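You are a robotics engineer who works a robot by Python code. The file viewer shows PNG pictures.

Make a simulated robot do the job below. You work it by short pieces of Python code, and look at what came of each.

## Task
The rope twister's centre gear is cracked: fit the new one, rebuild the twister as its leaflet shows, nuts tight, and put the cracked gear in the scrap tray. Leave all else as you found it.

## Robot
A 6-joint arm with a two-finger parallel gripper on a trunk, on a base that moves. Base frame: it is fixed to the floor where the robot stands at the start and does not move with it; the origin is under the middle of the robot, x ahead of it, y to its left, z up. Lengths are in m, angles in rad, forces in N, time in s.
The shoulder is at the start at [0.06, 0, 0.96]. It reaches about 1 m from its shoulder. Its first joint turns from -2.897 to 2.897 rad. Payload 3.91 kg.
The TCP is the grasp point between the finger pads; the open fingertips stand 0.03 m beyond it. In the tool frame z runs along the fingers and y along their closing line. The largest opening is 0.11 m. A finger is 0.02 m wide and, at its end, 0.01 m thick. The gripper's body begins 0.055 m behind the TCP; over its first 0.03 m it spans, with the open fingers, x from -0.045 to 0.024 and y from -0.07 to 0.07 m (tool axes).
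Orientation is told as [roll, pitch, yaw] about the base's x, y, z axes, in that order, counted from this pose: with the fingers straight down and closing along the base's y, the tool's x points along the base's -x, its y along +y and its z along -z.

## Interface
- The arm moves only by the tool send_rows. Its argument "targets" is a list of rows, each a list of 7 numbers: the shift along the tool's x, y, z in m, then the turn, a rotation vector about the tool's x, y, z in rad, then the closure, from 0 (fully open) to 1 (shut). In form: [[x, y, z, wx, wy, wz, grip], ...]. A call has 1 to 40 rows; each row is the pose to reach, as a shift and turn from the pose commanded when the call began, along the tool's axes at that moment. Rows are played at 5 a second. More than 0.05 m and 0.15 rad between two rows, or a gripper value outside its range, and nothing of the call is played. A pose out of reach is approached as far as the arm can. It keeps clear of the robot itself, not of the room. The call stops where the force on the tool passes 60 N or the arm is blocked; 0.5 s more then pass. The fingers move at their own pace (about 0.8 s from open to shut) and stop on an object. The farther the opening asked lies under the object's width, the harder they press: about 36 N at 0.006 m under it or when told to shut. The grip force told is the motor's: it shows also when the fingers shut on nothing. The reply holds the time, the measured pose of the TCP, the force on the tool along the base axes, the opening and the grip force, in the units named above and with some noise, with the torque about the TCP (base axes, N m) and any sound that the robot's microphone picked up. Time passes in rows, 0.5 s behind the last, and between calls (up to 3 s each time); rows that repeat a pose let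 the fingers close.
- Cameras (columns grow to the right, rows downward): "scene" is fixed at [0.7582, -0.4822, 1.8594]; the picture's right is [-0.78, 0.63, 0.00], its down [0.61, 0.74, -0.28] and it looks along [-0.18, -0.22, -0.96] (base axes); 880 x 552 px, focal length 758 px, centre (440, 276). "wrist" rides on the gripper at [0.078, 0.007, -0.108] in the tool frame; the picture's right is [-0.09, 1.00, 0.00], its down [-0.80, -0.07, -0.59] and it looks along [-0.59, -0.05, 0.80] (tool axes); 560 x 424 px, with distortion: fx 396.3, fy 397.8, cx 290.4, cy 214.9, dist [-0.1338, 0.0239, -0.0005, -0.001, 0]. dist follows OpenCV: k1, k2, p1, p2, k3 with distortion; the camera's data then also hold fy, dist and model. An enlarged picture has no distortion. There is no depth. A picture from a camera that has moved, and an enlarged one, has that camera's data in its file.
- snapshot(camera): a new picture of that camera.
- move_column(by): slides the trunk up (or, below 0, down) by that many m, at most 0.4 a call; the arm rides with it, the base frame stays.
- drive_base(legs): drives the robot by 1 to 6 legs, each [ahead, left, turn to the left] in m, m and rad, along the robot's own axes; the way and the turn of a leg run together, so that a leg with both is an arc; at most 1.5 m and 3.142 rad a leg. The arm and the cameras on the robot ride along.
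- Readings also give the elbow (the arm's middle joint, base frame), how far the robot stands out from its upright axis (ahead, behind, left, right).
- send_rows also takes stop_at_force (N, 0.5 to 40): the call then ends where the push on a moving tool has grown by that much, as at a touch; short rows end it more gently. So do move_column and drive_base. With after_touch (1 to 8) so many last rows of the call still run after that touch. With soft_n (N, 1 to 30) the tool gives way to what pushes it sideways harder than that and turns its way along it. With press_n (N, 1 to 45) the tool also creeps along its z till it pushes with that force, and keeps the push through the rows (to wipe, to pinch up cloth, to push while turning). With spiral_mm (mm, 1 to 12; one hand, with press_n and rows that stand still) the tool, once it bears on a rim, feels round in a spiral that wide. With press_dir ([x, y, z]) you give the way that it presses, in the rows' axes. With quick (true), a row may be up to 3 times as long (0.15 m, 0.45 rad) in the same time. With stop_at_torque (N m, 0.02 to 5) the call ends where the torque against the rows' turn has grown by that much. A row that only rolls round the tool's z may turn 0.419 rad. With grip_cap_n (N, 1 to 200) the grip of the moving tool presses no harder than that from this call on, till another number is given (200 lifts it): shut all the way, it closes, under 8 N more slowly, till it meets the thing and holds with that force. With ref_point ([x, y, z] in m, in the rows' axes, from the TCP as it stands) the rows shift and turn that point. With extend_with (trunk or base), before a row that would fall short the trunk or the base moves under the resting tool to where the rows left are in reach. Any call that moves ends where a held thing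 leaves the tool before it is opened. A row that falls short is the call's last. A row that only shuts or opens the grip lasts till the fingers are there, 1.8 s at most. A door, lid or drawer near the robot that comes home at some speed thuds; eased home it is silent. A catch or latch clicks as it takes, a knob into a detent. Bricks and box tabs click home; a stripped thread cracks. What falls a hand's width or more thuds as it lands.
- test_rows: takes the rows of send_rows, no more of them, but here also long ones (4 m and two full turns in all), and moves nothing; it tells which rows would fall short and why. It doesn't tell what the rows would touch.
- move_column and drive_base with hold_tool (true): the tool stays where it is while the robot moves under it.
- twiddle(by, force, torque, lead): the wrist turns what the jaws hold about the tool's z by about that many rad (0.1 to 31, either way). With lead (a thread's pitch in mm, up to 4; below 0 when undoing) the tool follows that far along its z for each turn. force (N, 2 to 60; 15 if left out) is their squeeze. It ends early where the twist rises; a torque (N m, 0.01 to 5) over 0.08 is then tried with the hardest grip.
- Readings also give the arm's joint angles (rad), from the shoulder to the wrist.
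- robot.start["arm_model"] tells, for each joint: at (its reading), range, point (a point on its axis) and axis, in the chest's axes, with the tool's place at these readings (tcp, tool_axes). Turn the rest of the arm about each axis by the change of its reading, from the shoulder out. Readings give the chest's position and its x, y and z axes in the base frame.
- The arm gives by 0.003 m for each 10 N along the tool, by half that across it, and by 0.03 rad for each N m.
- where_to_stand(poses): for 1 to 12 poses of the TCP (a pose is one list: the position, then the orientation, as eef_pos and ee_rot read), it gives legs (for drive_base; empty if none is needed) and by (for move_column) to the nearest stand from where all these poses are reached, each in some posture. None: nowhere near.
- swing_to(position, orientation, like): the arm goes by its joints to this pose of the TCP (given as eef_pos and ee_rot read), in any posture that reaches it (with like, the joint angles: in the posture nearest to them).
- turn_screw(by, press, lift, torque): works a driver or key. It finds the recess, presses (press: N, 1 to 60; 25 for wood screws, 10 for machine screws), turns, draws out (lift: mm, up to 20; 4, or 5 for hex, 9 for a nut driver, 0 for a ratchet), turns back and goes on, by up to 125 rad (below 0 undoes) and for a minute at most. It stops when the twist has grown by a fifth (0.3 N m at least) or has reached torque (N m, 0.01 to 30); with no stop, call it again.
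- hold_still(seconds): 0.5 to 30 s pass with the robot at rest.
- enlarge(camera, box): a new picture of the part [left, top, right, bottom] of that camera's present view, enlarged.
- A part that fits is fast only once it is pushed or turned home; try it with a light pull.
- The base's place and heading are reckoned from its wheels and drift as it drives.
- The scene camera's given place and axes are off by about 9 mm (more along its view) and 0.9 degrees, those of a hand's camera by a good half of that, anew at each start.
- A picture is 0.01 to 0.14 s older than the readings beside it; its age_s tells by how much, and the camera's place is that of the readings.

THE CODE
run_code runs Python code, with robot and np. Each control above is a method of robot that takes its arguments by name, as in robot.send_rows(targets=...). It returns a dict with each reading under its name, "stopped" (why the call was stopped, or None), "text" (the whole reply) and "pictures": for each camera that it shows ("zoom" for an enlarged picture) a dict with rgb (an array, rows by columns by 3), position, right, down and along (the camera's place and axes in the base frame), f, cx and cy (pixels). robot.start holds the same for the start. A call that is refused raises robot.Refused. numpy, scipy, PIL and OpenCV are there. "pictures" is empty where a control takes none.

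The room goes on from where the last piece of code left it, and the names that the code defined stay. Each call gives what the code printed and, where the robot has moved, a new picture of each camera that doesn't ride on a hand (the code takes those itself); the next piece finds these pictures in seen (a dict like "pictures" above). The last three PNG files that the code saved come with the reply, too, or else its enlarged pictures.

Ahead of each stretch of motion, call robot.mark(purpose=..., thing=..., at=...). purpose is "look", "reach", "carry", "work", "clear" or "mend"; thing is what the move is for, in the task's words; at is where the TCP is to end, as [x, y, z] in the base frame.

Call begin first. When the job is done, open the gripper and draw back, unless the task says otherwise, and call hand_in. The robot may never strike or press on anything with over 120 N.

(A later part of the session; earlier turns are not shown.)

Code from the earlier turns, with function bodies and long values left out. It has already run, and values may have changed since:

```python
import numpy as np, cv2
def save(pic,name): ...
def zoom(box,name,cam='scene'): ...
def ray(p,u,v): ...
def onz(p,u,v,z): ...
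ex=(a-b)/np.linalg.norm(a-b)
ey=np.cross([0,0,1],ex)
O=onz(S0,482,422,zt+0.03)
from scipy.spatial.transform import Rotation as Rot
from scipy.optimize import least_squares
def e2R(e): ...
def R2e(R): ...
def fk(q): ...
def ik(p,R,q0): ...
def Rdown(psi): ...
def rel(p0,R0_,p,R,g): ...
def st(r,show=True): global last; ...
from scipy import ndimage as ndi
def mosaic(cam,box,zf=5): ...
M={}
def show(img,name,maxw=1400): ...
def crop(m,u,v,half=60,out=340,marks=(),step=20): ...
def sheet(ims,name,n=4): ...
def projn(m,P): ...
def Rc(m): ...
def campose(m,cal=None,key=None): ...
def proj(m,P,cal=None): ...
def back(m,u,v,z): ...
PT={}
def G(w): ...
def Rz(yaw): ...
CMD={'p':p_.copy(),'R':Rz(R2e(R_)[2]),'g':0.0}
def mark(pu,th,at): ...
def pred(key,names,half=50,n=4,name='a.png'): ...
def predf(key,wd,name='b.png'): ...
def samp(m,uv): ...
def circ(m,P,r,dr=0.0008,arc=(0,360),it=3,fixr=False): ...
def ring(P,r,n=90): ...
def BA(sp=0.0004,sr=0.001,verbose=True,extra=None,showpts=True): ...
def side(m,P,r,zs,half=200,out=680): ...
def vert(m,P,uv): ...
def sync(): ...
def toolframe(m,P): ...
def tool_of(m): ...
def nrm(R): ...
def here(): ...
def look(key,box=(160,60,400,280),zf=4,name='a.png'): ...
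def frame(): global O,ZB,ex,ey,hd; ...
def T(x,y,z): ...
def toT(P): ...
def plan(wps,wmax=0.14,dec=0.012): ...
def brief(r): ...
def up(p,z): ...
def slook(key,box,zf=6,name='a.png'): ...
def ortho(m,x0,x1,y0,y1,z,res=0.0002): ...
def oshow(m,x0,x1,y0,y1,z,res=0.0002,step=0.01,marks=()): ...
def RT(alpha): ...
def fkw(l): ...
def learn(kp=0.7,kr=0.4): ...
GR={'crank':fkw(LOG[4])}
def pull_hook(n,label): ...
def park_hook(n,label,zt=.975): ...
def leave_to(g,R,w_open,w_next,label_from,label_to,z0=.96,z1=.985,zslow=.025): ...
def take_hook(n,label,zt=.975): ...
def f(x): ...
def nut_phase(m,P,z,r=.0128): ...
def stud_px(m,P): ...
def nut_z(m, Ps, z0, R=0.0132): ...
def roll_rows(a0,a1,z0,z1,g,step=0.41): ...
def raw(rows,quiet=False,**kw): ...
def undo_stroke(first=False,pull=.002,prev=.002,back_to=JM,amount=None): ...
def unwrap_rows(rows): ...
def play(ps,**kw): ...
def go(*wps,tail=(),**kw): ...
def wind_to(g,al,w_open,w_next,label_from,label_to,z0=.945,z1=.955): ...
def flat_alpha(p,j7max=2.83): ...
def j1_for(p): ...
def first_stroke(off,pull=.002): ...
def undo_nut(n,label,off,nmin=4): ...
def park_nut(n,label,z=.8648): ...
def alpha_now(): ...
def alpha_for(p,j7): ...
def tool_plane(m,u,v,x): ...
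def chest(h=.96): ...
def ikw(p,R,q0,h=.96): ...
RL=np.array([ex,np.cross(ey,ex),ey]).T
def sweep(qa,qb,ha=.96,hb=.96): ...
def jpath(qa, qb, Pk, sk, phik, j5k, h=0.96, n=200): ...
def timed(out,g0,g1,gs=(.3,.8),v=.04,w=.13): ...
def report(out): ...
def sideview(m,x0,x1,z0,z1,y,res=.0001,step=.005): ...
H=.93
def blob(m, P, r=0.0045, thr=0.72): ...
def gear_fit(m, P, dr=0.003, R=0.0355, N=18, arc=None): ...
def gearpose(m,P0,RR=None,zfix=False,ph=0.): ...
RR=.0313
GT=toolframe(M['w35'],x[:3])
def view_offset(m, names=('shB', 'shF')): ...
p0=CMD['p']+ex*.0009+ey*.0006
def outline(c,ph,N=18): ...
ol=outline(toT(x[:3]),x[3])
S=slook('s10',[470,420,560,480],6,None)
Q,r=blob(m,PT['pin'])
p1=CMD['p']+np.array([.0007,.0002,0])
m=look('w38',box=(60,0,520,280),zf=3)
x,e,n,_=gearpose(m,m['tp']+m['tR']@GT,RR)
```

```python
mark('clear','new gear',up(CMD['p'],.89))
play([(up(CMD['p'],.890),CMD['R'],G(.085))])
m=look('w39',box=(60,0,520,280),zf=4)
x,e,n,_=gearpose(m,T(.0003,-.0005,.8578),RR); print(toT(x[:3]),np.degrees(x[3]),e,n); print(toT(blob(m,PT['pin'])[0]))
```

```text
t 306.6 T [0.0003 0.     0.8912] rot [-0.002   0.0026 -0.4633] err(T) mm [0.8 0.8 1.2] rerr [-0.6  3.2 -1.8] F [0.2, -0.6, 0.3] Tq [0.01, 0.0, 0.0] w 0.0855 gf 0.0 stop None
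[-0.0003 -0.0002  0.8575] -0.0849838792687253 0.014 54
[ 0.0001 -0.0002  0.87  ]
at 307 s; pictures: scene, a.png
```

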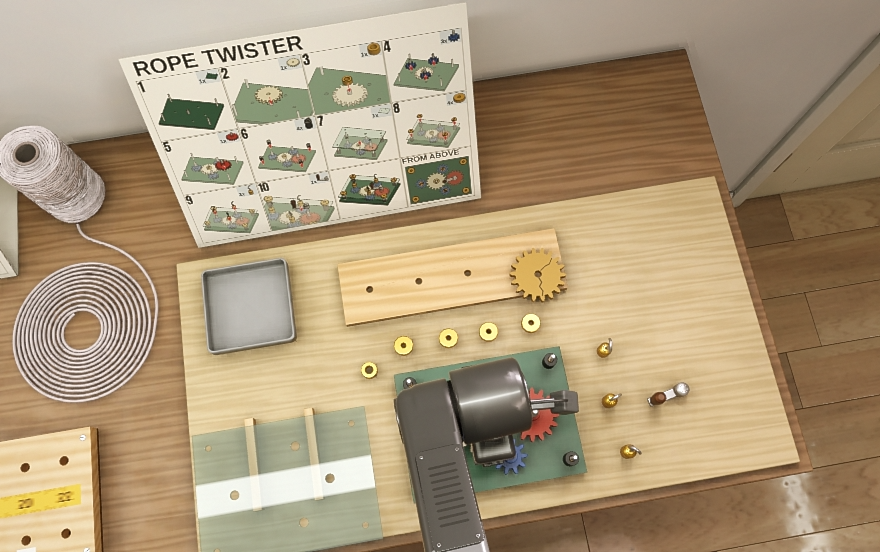

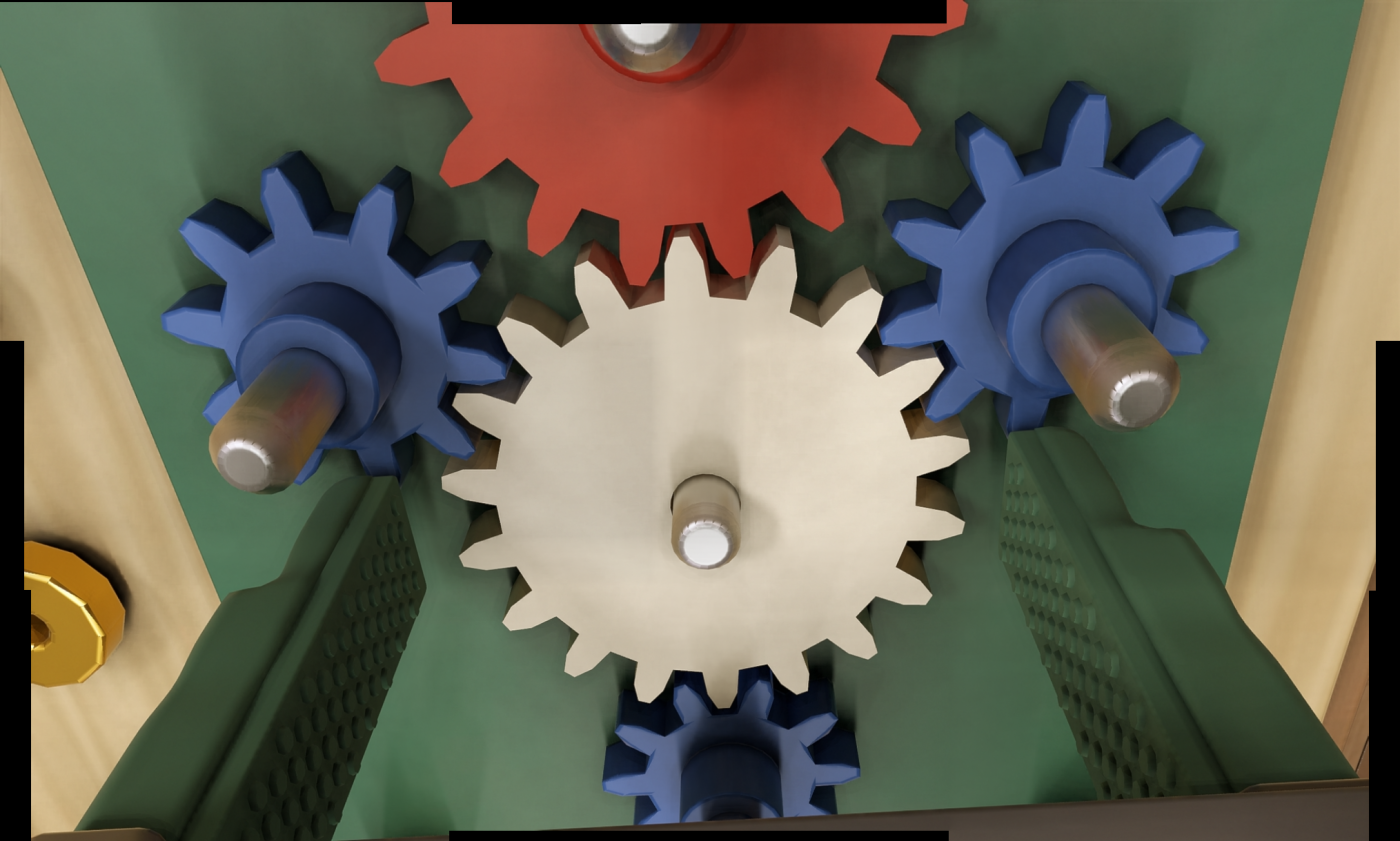

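```python
S=slook('s11',[330,300,720,480],6,None)
Qc,r,e=circ(S,T(-.136,.098,.8445),.0104,dr=.002); print(toT(Qc),r,e)
learn(.8,.4)
g=up(Qc,.8642); p0=CMD['p'].copy(); mark('reach','collar',g)
go(dict(p=up(p0,.95),R=RT(180),v=.03,r=.02),dict(p=up(g,.948),g=G(.033),r=.025),dict(p=g+[0,0,.02],v=.03),dict(p=g,v=.012))
m=look('w40')
Q2,r,e=circ(m,Qc,.0104,dr=.002,arc=(0,360)); print(toT(Q2),r,e,toolframe(m,Q2)*1e3)
print('ref',toolframe(M['w28'],circ(M['w28'],M['w28']['tp']+M['w28']['tR']@[0,0,.0197],.0104,dr=.002)[0])*1e3)
```

```text
[-0.1368  0.0973  0.8445] 0.010383579764253508 0.02296364154937656
t 309.1 T [-0.1367  0.0941  0.8653] rot [-0.0032 -0.0006 -0.4624] err(T) mm [ 0.1 -3.2  1.1] rerr [-3.1  0.9 -0.9] F [-0.4, -0.7, 0.6] Tq [-0.01, -0.02, 0.01] w 0.0334 gf 0.1 stop None
[-0.1365  0.097   0.8445] 0.010288060289447027 0.018569831026265637 [ 0.1378 -2.9057 20.791 ]
ref [-0.1736 -0.0025 19.6997]
at 309 s; pictures: scene, a.png
```

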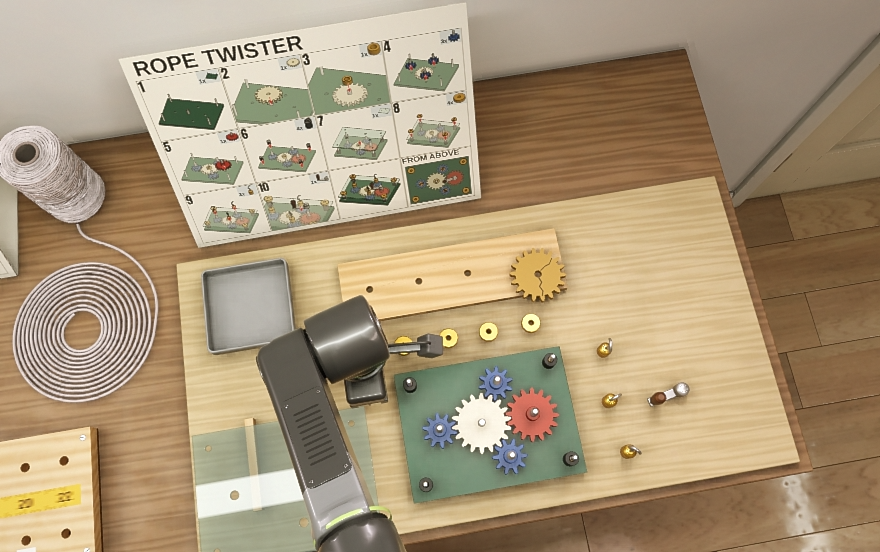

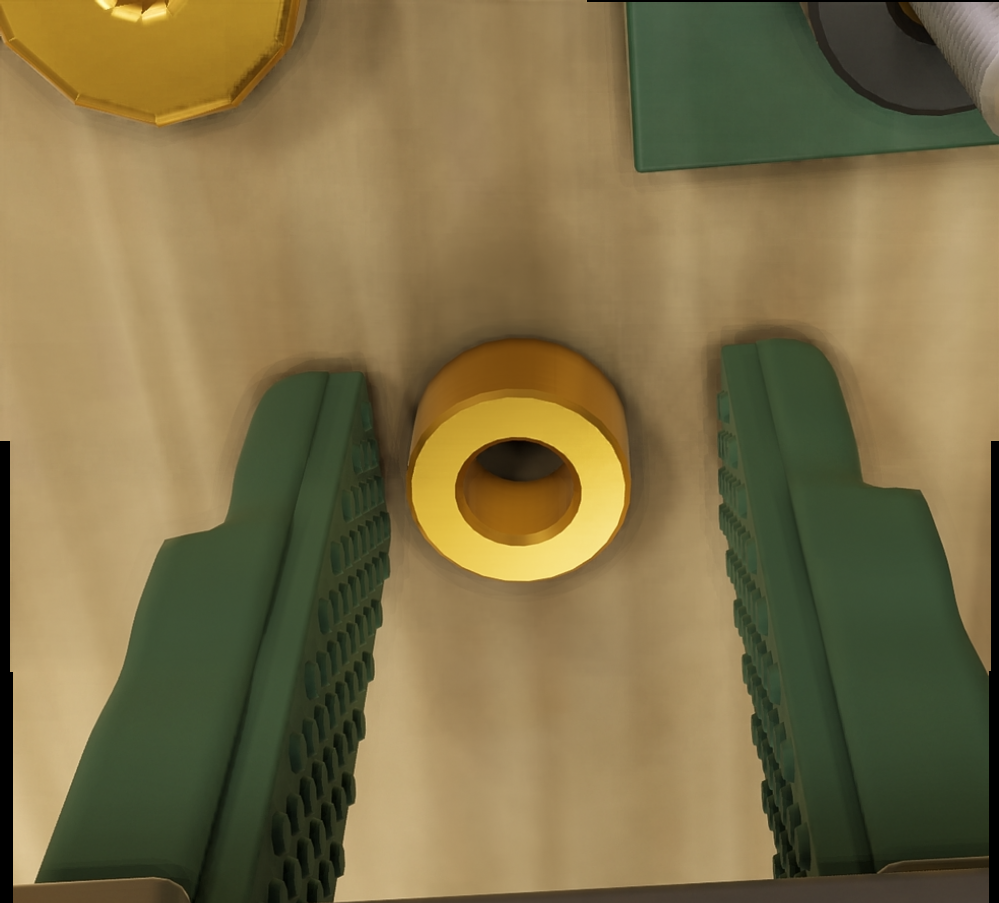

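```python
learn(.6,.3)
g=up(Q2,.8642)
go(dict(p=g,R=RT(180),g=G(.028)),tail=[G(.014)])
m=look('w41',name=None)
Q2,r,e=circ(m,m['tp']+m['tR']@[0,0,.0203],.0104,dr=.0012); CT=toolframe(m,Q2); print(CT*1e3,r,e)
hv=T(0,0,.8725+.012+CT[2])-RT(180)@[CT[0],CT[1],0]; p0=CMD['p'].copy()
mark('carry','collar',up(hv,.89))
go(dict(p=up(p0,.95),v=.03,r=.025),dict(p=up(hv,.952),r=.02),dict(p=hv+[0,0,.015],v=.025),dict(p=hv,v=.008))
m=look('w42',box=(60,0,520,280),zf=4)
x,e,n,_=gearpose(m,T(0,-.0003,.8578),RR); print('gear',toT(x[:3]),e,n)
Q2,r,e=circ(m,m['tp']+m['tR']@CT,.0104,dr=.0008); print('collar',toT(Q2),r,e)
```

```text
t 309.8 T [-0.1348  0.0967  0.8652] rot [-0.0043 -0.0009 -0.4655] err(T) mm [ 1.7 -0.4  1. ] rerr [-4.3  1.2 -3.9] F [-0.4, 0.8, 0.8] Tq [0.01, 0.02, 0.01] w 0.021 gf 26.4 stop None
[-1.5363  0.016  20.3013] 0.01035773944462434 0.013886533199908024
t 312.5 T [0.0006 0.0026 0.9035] rot [-0.0007 -0.     -0.4585] err(T) mm [-0.9  2.6 -1.3] rerr [-0.6  0.3  3. ] F [-0.2, -0.4, -0.5] Tq [-0.01, -0.01, 0.0] w 0.0209 gf 35.2 stop None
gear [-0.0002 -0.0004  0.8564] 0.018 45
collar [-0.0009  0.0026  0.8832] 0.010363886147134797 0.02528166405312282
at 313 s; pictures: scene, a.png
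```

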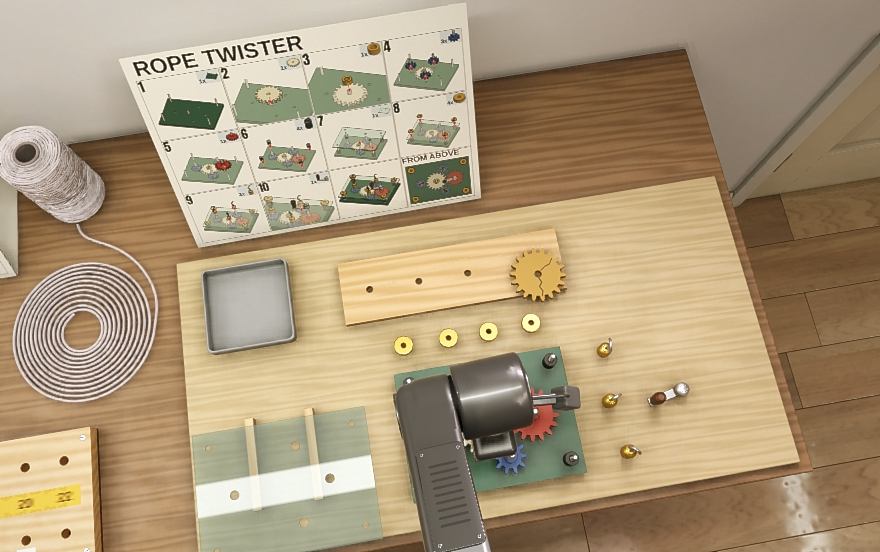

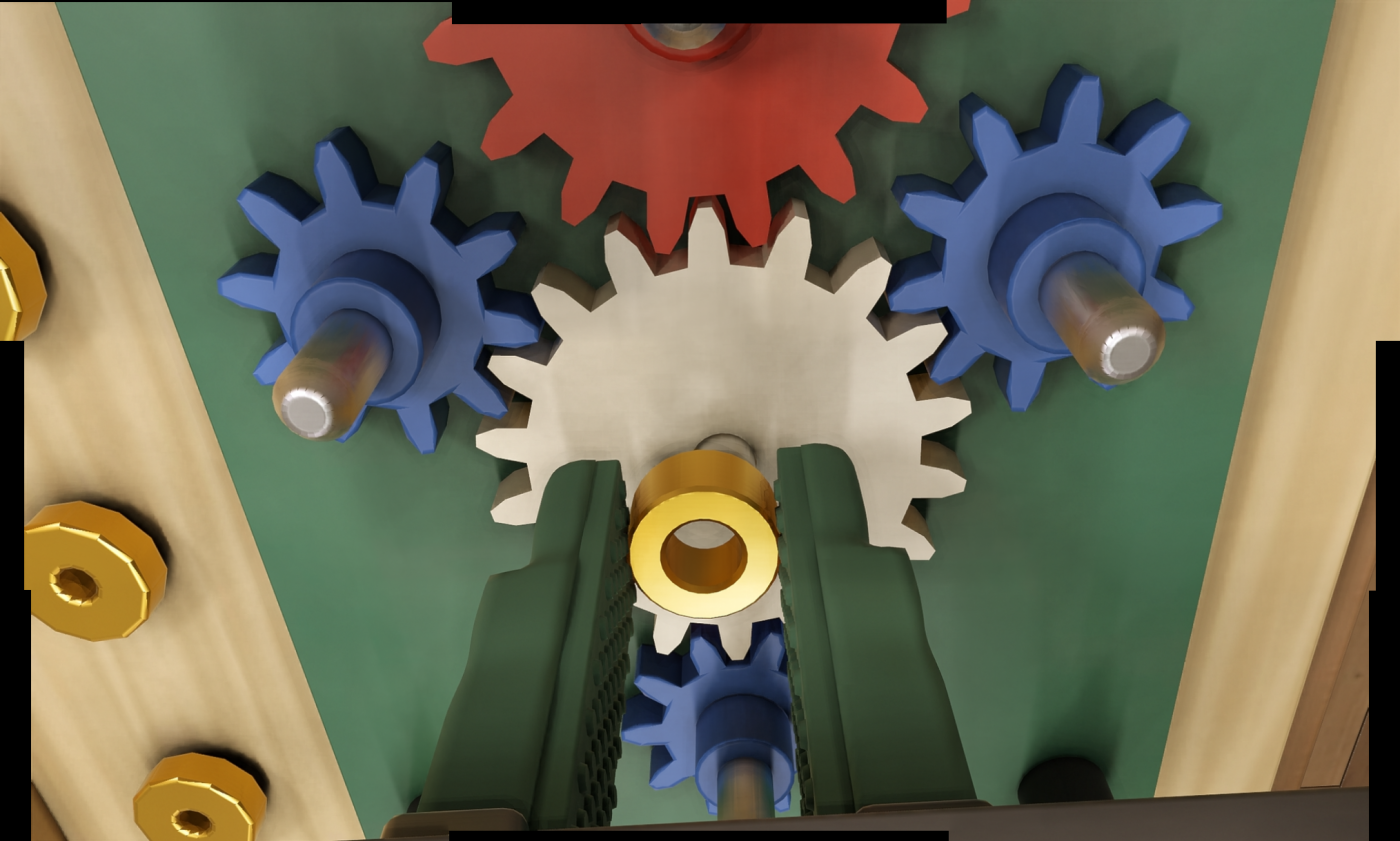

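```python
learn(1,.3)
p0=CMD['p']+ex*.0006-ey*.0028
r=go(dict(p=p0-[0,0,.0005],R=RT(180),v=.003),dict(p=up(p0,.8886),v=.004),stop_at_force=7)
m=look('w43',box=(60,0,520,280),zf=3)
x,e,n,_=gearpose(m,T(0,-.0003,.8578),RR); print('gear',toT(x[:3]),e,n)
Q2,r,e=circ(m,m['tp']+m['tR']@CT,.0104,dr=.0008); print('collar',toT(Q2),r,e)
```

```text
t 313.8 T [ 0.0018 -0.0011  0.8902] rot [-0.0009 -0.     -0.4585] err(T) mm [ 0.6 -0.9  1.6] rerr [-0.8  0.4  3. ] F [0.9, 0.9, 0.8] Tq [-0.03, -0.04, -0.03] w 0.0209 gf 35.7 stop None
gear [-0.0002 -0.0007  0.8566] 0.019 41
collar [ 0.0003 -0.0011  0.8699] 0.01036253806676574 0.02317006654995877
at 314 s; pictures: scene, a.png
```

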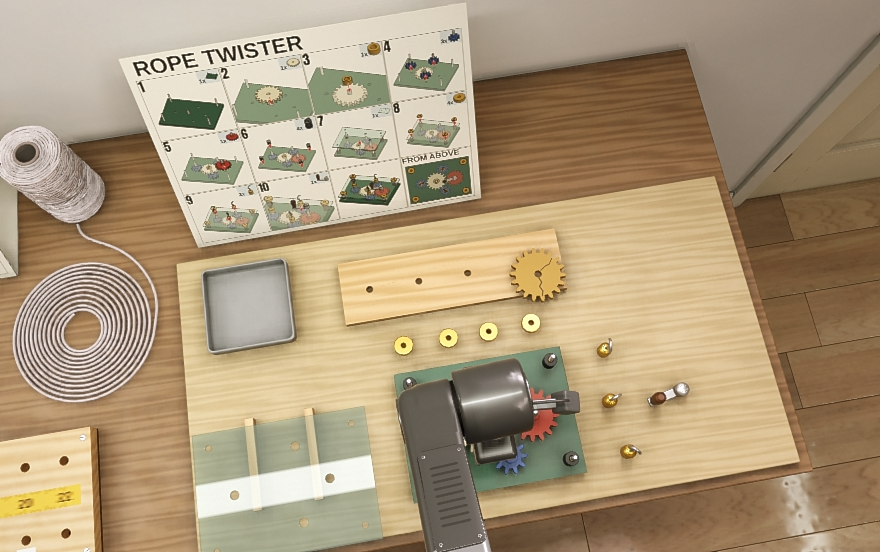

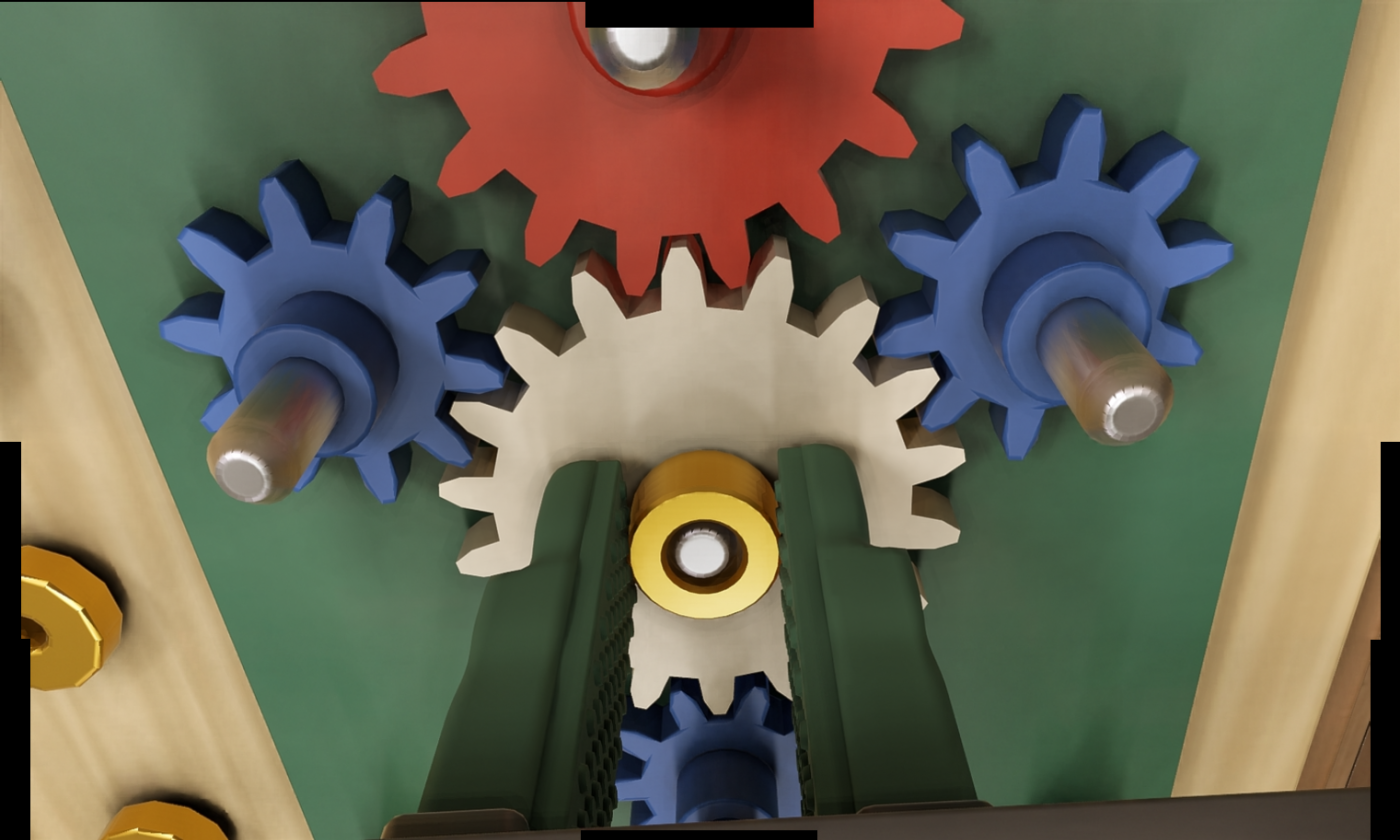

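```python
learn(.5,.3)
p0=CMD['p'].copy(); mark('clear','collar',p0); play([(p0,CMD['R'],G(.032))])
m=look('w44',name='b.png')
pe=T(-.279,-.166,.853); qa,_=ikw(p0,CMD['R'],last['joint angles'],H); qb,_=ikw(pe,RL,[-1.08,.93,0,2,1.13,-1.49,-1.75],H)
out=jpath(qa,qb,[p0,up(p0,.935),T(-.015,-.008,.97),T(-.11,-.07,.985),T(-.21,-.145,.965),T(-.275,-.172,.895),pe],[0,.12,.25,.48,.7,.88,1],[0,0,.05,.5,.88,1,1],[0,0,0,0,.25,1,1],H)
report(out); ps=timed(out,G(.032),G(.0125),gs=(.25,.7))
t=robot.test_rows(targets=[[float(x) for x in rel(CMD['p'],CMD['R'],p,R,g)] for p,R,g in ps+[(T(-.279,-.125,.853),RL,.9),(T(-.279,-.125,.92),RL,.9),(T(-.004,-.09,.92),RL,.9),(T(-.004,-.09,.875),RL,.9)]])['text']; print(t); assert 'every row' in t
mark('reach','cover',T(-.279,-.125,.851)); play(ps); print(last['joint angles'])
m=look('w45',box=(220,0,420,280),zf=4,name=None)
show(sideview(m,-.33,-.2,.82,.885,-.12),'a.png')
```

```text
t 314.6 T [0.0014 0.     0.8901] rot [-0.0038 -0.0019 -0.4594] err(T) mm [-0.1  0.7  0.7] rerr [-4.  -0.1  1.2] F [-1.2, -0.1, 0.3] Tq [0.0, 0.03, 0.02] w 0.0318 gf 0.1 stop None
   >> mean force: [0.01, 0.11, 1.19]
[ 0.002 -0.001  0.889] [-0.    0.63  0.    1.42  0.    1.09 -1.53] [ 0.012 -0.031  0.859]
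[ 0.002 -0.001  0.918] [-0.    0.6   0.    1.39  0.    1.16 -1.53] [ 0.012 -0.031  0.888]
[ 0.001 -0.001  0.942] [-0.    0.57  0.    1.36  0.    1.21 -1.53] [ 0.011 -0.031  0.912]
[-0.008 -0.005  0.963] [-0.02  0.52  0.    1.37  0.    1.2  -1.53] [ 0.003 -0.033  0.932]
[-0.023 -0.012  0.973] [-0.05  0.45  0.    1.44  0.    1.11 -1.54] [-0.011 -0.037  0.94 ]
[-0.049 -0.029  0.98 ] [-0.11  0.33  0.    1.62  0.    0.84 -1.57] [-0.056 -0.048  0.941]
[-0.083 -0.052  0.984] [-0.19  0.21  0.    1.84  0.    0.45 -1.61] [-0.09  -0.06   0.942]
[-0.115 -0.074  0.985] [-0.27  0.15  0.    2.03  0.    0.08 -1.64] [-0.124 -0.073  0.942]
[-0.148 -0.1    0.982] [-0.37  0.16  0.    2.19  0.05 -0.32 -1.67] [-0.161 -0.09   0.941]
[-0.181 -0.126  0.974] [-0.52  0.26  0.    2.31  0.15 -0.76 -1.7 ] [-0.198 -0.11   0.938]
[-0.211 -0.146  0.964] [-0.68  0.41  0.    2.36  0.29 -1.11 -1.72] [-0.231 -0.125  0.931]
[-0.244 -0.161  0.942] [-0.92  0.57  0.    2.29  0.65 -1.32 -1.74] [-0.244 -0.13   0.911]
[-0.27  -0.171  0.91 ] [-1.07  0.66  0.    2.12  1.06 -1.32 -1.75] [-0.259 -0.138  0.936]
[-0.276 -0.171  0.882] [-1.09  0.78  0.    2.06  1.14 -1.39 -1.75] [-0.264 -0.139  0.91 ]
[-0.279 -0.167  0.858] [-1.09  0.91  0.    2.03  1.14 -1.47 -1.75] [-0.269 -0.137  0.828]
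[-0.279 -0.166  0.853] [-1.09  0.93  0.    2.02  1.14 -1.49 -1.75] [-0.269 -0.136  0.823]
every row is in reach
t 320.0 T [-0.2784 -0.1662  0.8521] rot [-1.5734 -0.0008 -0.462 ] err(T) mm [ 0.6 -0.2 -0.9] rerr [-2.7  0.4 -0.2] F [-0.9, 0.4, 0.0] Tq [0.04, -0.03, 0.01] w 0.0127 gf 0.1 stop None
[-1.082, 0.934, 0.0, 2.018, 1.133, -1.492, -1.74]
at 320 s; pictures: scene, b.png, a.png
```

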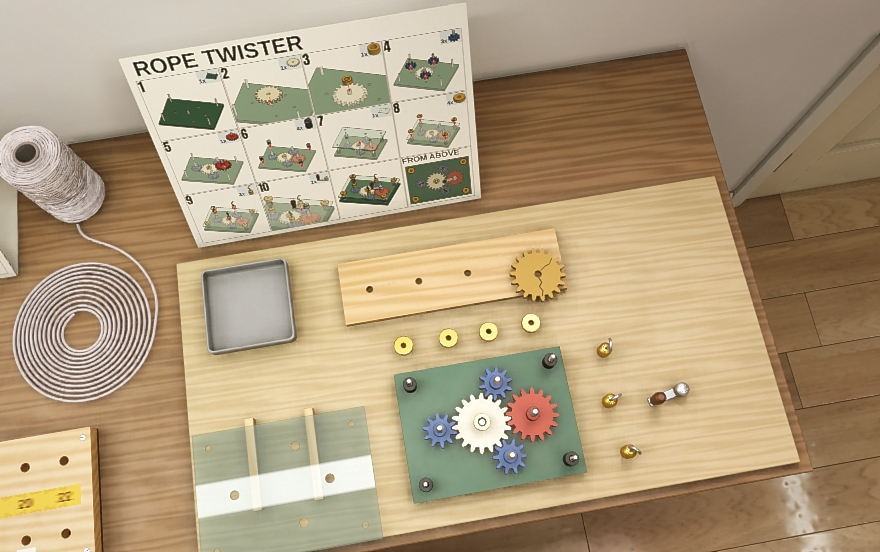

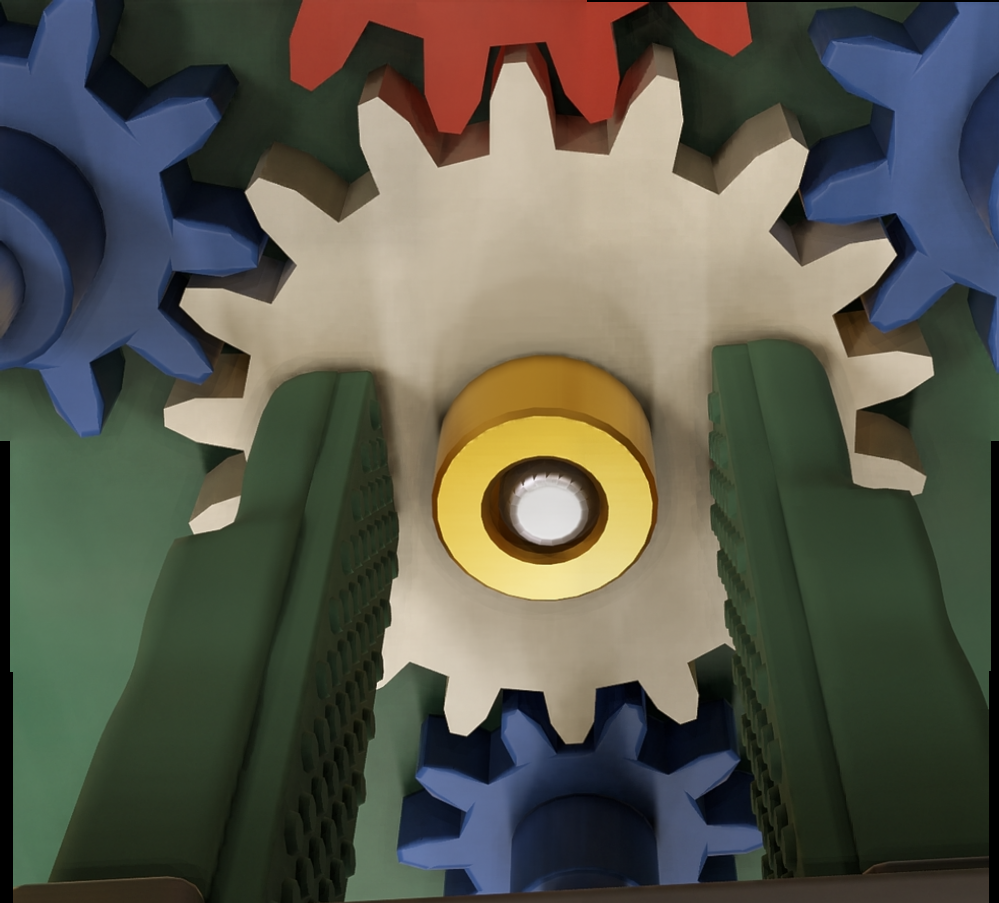

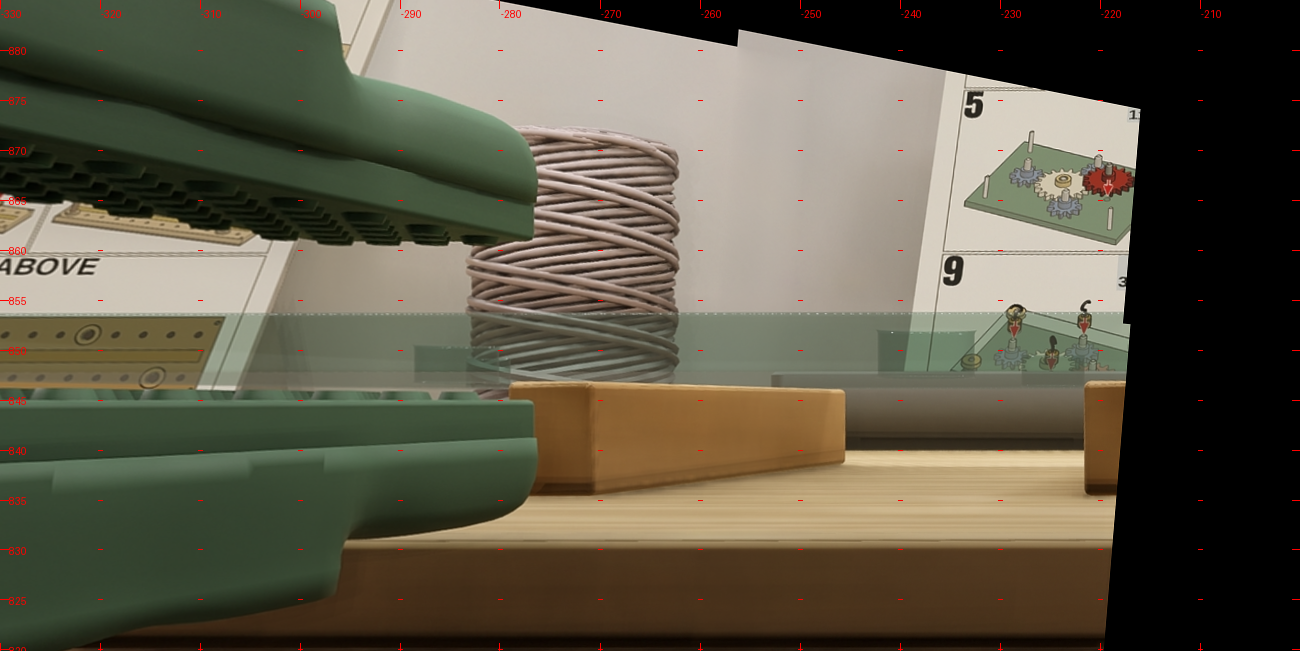

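```python
def coverpose(m,c,th,z,edges=('back','right'),win=.004):
    G_=m['rgb'].astype(np.float32); x=np.array([c[0],c[1],th],float)
    for it in range(3):
        pts=[]
        Rm=lambda t:np.array([[np.cos(t),-np.sin(t)],[np.sin(t),np.cos(t)]])
        for e in edges:
            n,dist,rng={'back':((0,1),.085,(-.095,.115)),'right':((1,0),.125,(-.07,.078)),'left':((-1,0),.105,(-.06,.078)),'front':((0,-1),.085,(-.095,.115))}[e]; n=np.array(n,float); tv=np.abs(n[::-1])
            for s in np.linspace(*rng,24):
                ds=np.linspace(-1,1,81)*(win if it==0 else .0012); L=(n*dist)[None,None]+ds[:,None,None]*n+(s+np.linspace(-.003,.003,13))[None,:,None]*tv
                W=L@Rm(x[2]).T+x[:2]; uv=proj(m,O+W[...,:1]*ex+W[...,1:]*ey+np.array([0,0,z]))
                if uv.min()<2 or uv[...,0].max()>G_.shape[1]-3 or uv[...,1].max()>G_.shape[0]-3: continue
                I=ndi.map_coordinates(G_[...,0],[uv[...,1],uv[...,0]],order=1).mean(1); gI=ndi.gaussian_filter1d(I,2,order=1); j=gI.argmax()
                pts.append((n,dist,W[j,6]))
        s_=least_squares(lambda y:np.array([(Rm(y[2]).T@(w-y[:2]))@n-d for n,d,w in pts])*1e4,x,loss='cauchy',x_scale=1e-3); x=s_.x
    return x,np.median(np.abs(s_.fun))/10
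S=slook('s12',[180,395,400,552],6,None)
print(coverpose(S,(-.275,-.036),0,.8537))
print('seated before',coverpose(M['s2'],(0,0),0,.878))
learn(.7,.3)
g=T(-.2785,-.125,.851); mark('reach','cover',g)
go(dict(p=g,R=RL,v=.014))
play([(CMD['p'],RL,1.0)]); GR['cover2']=here()
S=slook('s13',[180,395,400,552],6,None); cp,e=coverpose(S,(-.275,-.036),0,.8537); print(cp,e)
```

```text
(array([-0.2742, -0.036 ,  0.0007]), np.float64(0.005474997572384177))
seated before (array([-0.0003, -0.0002, -0.0004]), np.float64(0.00860830172606103))
t 321.2 T [-0.2773 -0.1238  0.8529] rot [-1.5751 -0.0033 -0.461 ] err(T) mm [1.2 1.2 1.9] rerr [-5.3 -1.   0.9] F [0.6, 0.8, 0.5] Tq [0.02, 0.01, 0.0] w 0.0127 gf 0.1 stop None
t 322.0 T [-0.2777 -0.1237  0.8518] rot [-1.5688 -0.001  -0.4596] err(T) mm [0.8 1.3 0.8] rerr [ 1.3 -1.8  2.2] F [0.5, -0.2, -0.6] Tq [0.12, -0.06, 0.03] w 0.0058 gf 35.4 stop None
   >> mean force: [0.19, 0.34, -0.19]
[-0.2739 -0.036   0.0013] 0.025062900968798874
at 322 s; pictures: scene, 645_zoom.png, 646_zoom.png, 647_zoom.png
```

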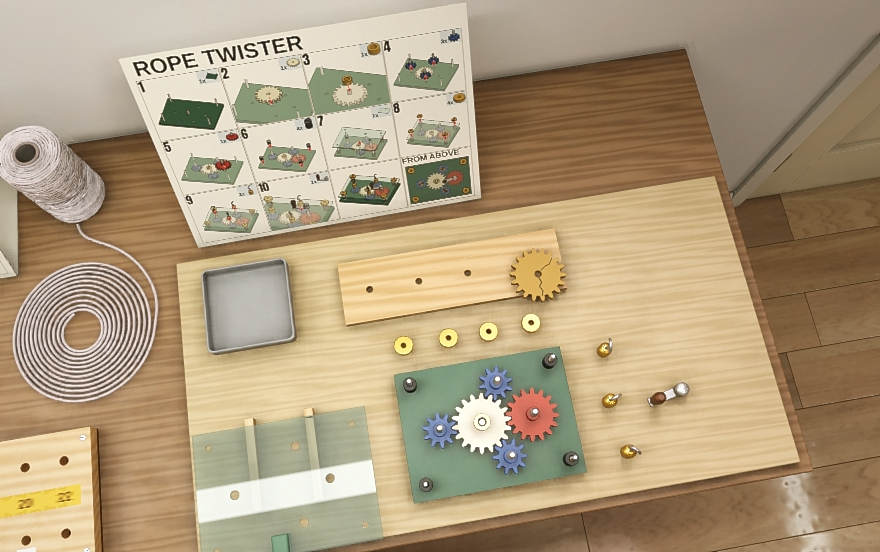

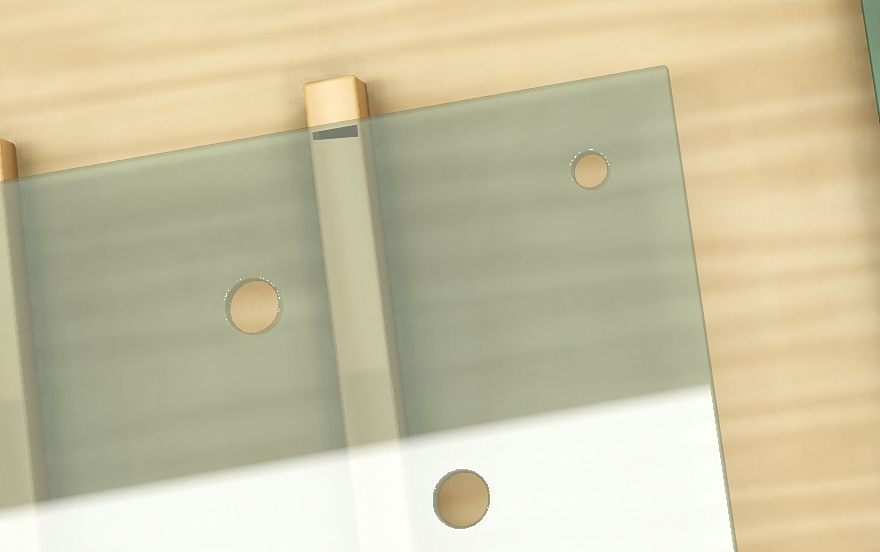

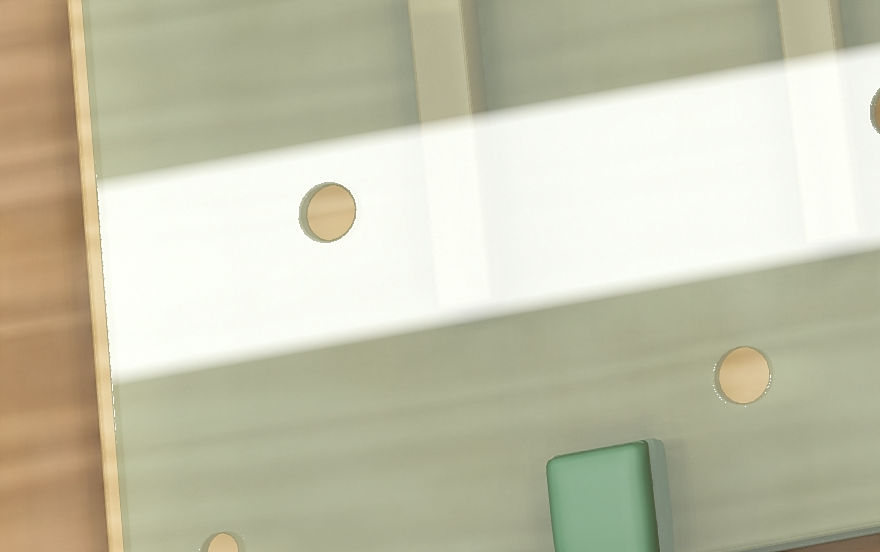

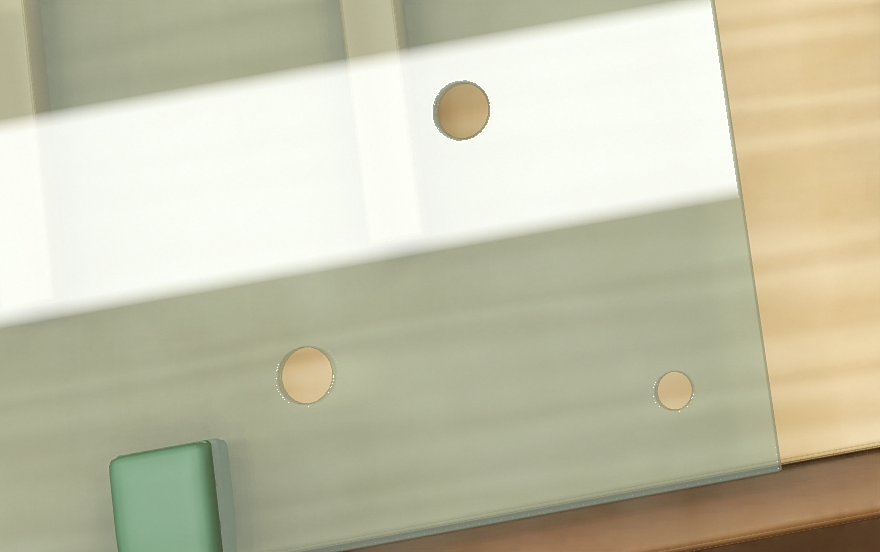

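```python
learn(.6,.0)
p0=CMD['p'].copy(); hv=T(-.0038,-.0877,.9052)
RLu=Rot.from_rotvec(ex*0.004).as_matrix()@RL
mark('carry','cover',up(hv,.8747))
go(dict(p=up(p0,.921),R=RLu,v=.02,r=.025),dict(p=T(-.07,-.12,.922),v=.04,r=.03),dict(p=up(hv,.92),v=.025,r=.008),dict(p=hv,v=.006))
S=slook('s14',[380,330,600,530],6,None); zt_=here()[0][2]+.003
cp,e=coverpose(S,(0,0),0,zt_); print(cp,e)
m=look('w46',box=(220,0,420,280),zf=4,name=None)
show(sideview(m,-.06,.06,.87,.925,-.085),'a.png')
show(oshow(S,-.115,.135,-.10,.095,.90),'b.png')
```

```text
t 326.1 T [-0.0039 -0.0882  0.9054] rot [-1.5741 -0.0012 -0.4616] err(T) mm [-0.1 -0.5  0.2] rerr [ 0.1 -1.3  0.2] F [0.2, -0.4, -3.3] Tq [0.19, -0.15, 0.02] w 0.0058 gf 35.4 stop None
[-0.0013 -0.0006  0.001 ] 0.00608428763501645
at 326 s; pictures: scene, a.png, b.png
```

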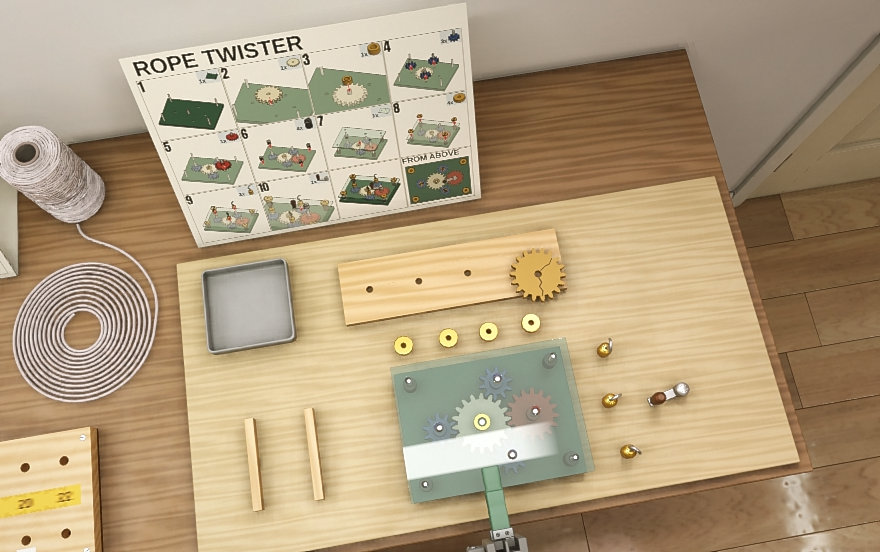

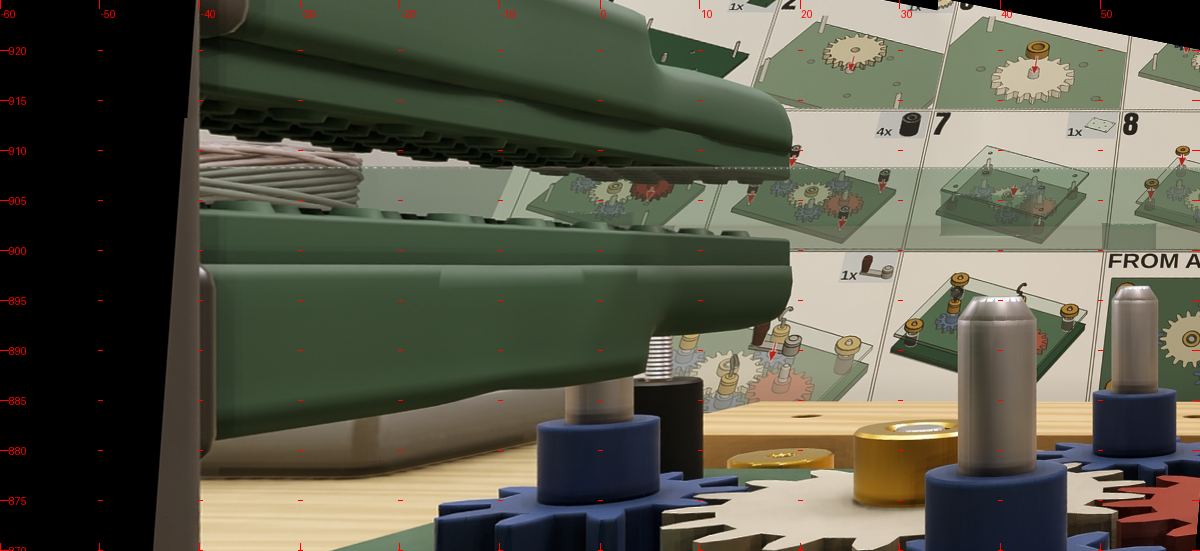

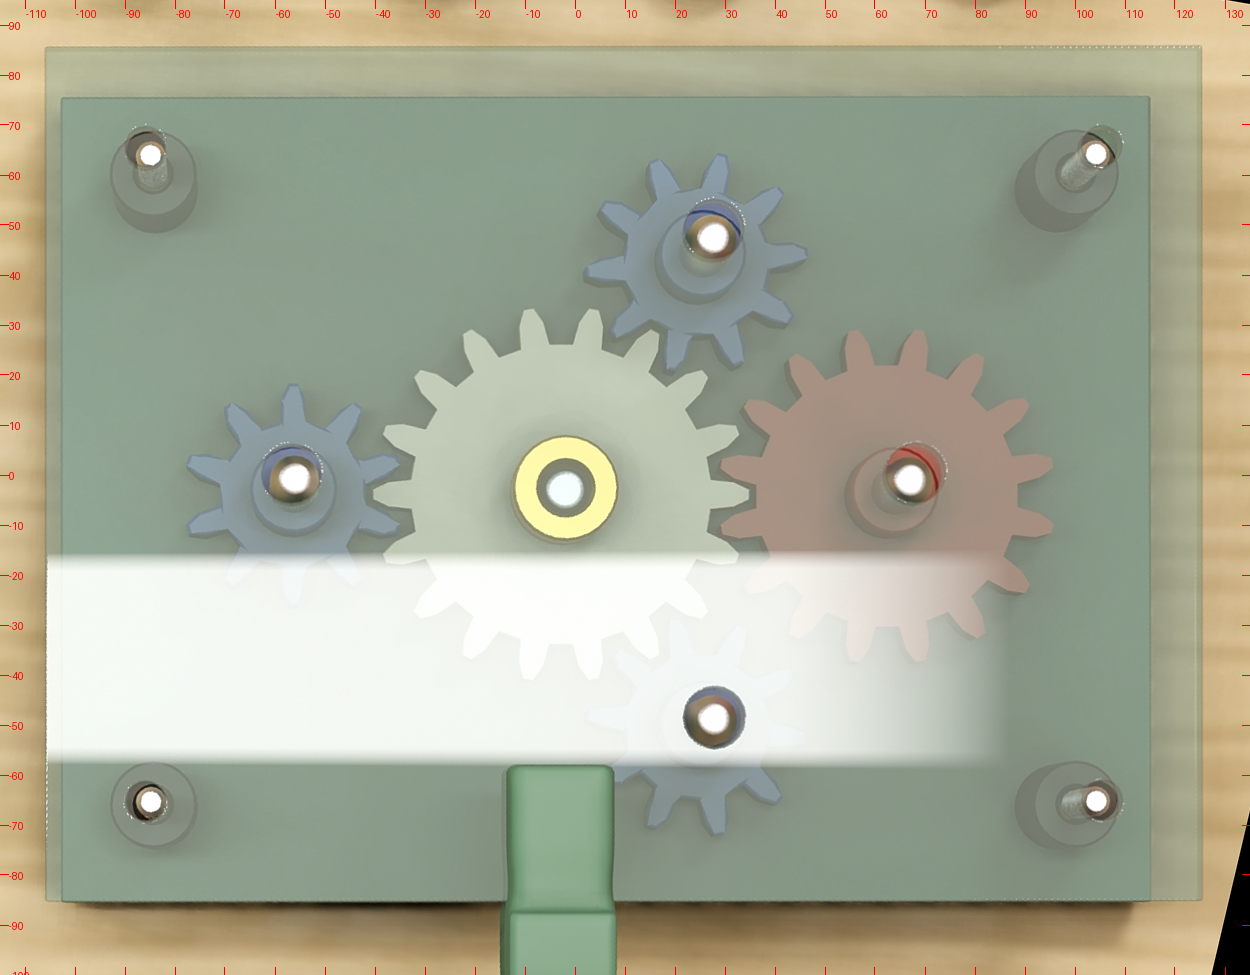

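```python
p0=CMD['p']+ex*.0010+ey*.0003
r=go(dict(p=p0-[0,0,.002],v=.002),dict(p=up(p0,.879),v=.004),dict(p=up(p0,.8738),v=.002),stop_at_force=7)
m=look('w47',box=(220,0,420,280),zf=4,name=None)
show(sideview(m,-.04,.06,.835,.90,-.085),'a.png')
S=slook('s15',[380,330,600,530],6,None); print(coverpose(S,(0,0),0,.878)); show(oshow(S,-.115,.135,-.10,.095,.878),'b.png')
```

```text
t 329.0 T [-0.004  -0.0887  0.8753] rot [-1.5752  0.001  -0.4606] err(T) mm [-1.2 -1.3  1.5] rerr [0.1 1.  1.3] F [-0.4, -0.5, -1.3] Tq [0.14, -0.12, -0.03] w 0.0058 gf 35.9 stop stopped in row 10: the force on the tool changed by as much as was asked; the commanded pose now lies on the row's line, as far along as the tool got
   >> stopped in row 10: the force on the tool changed by as much as was asked; the commanded pose now lies on the row's line, as far along as the tool got
(array([-0.0009, -0.0009,  0.0008]), np.float64(0.012181312875954309))
at 329 s; pictures: scene, a.png, b.png
```

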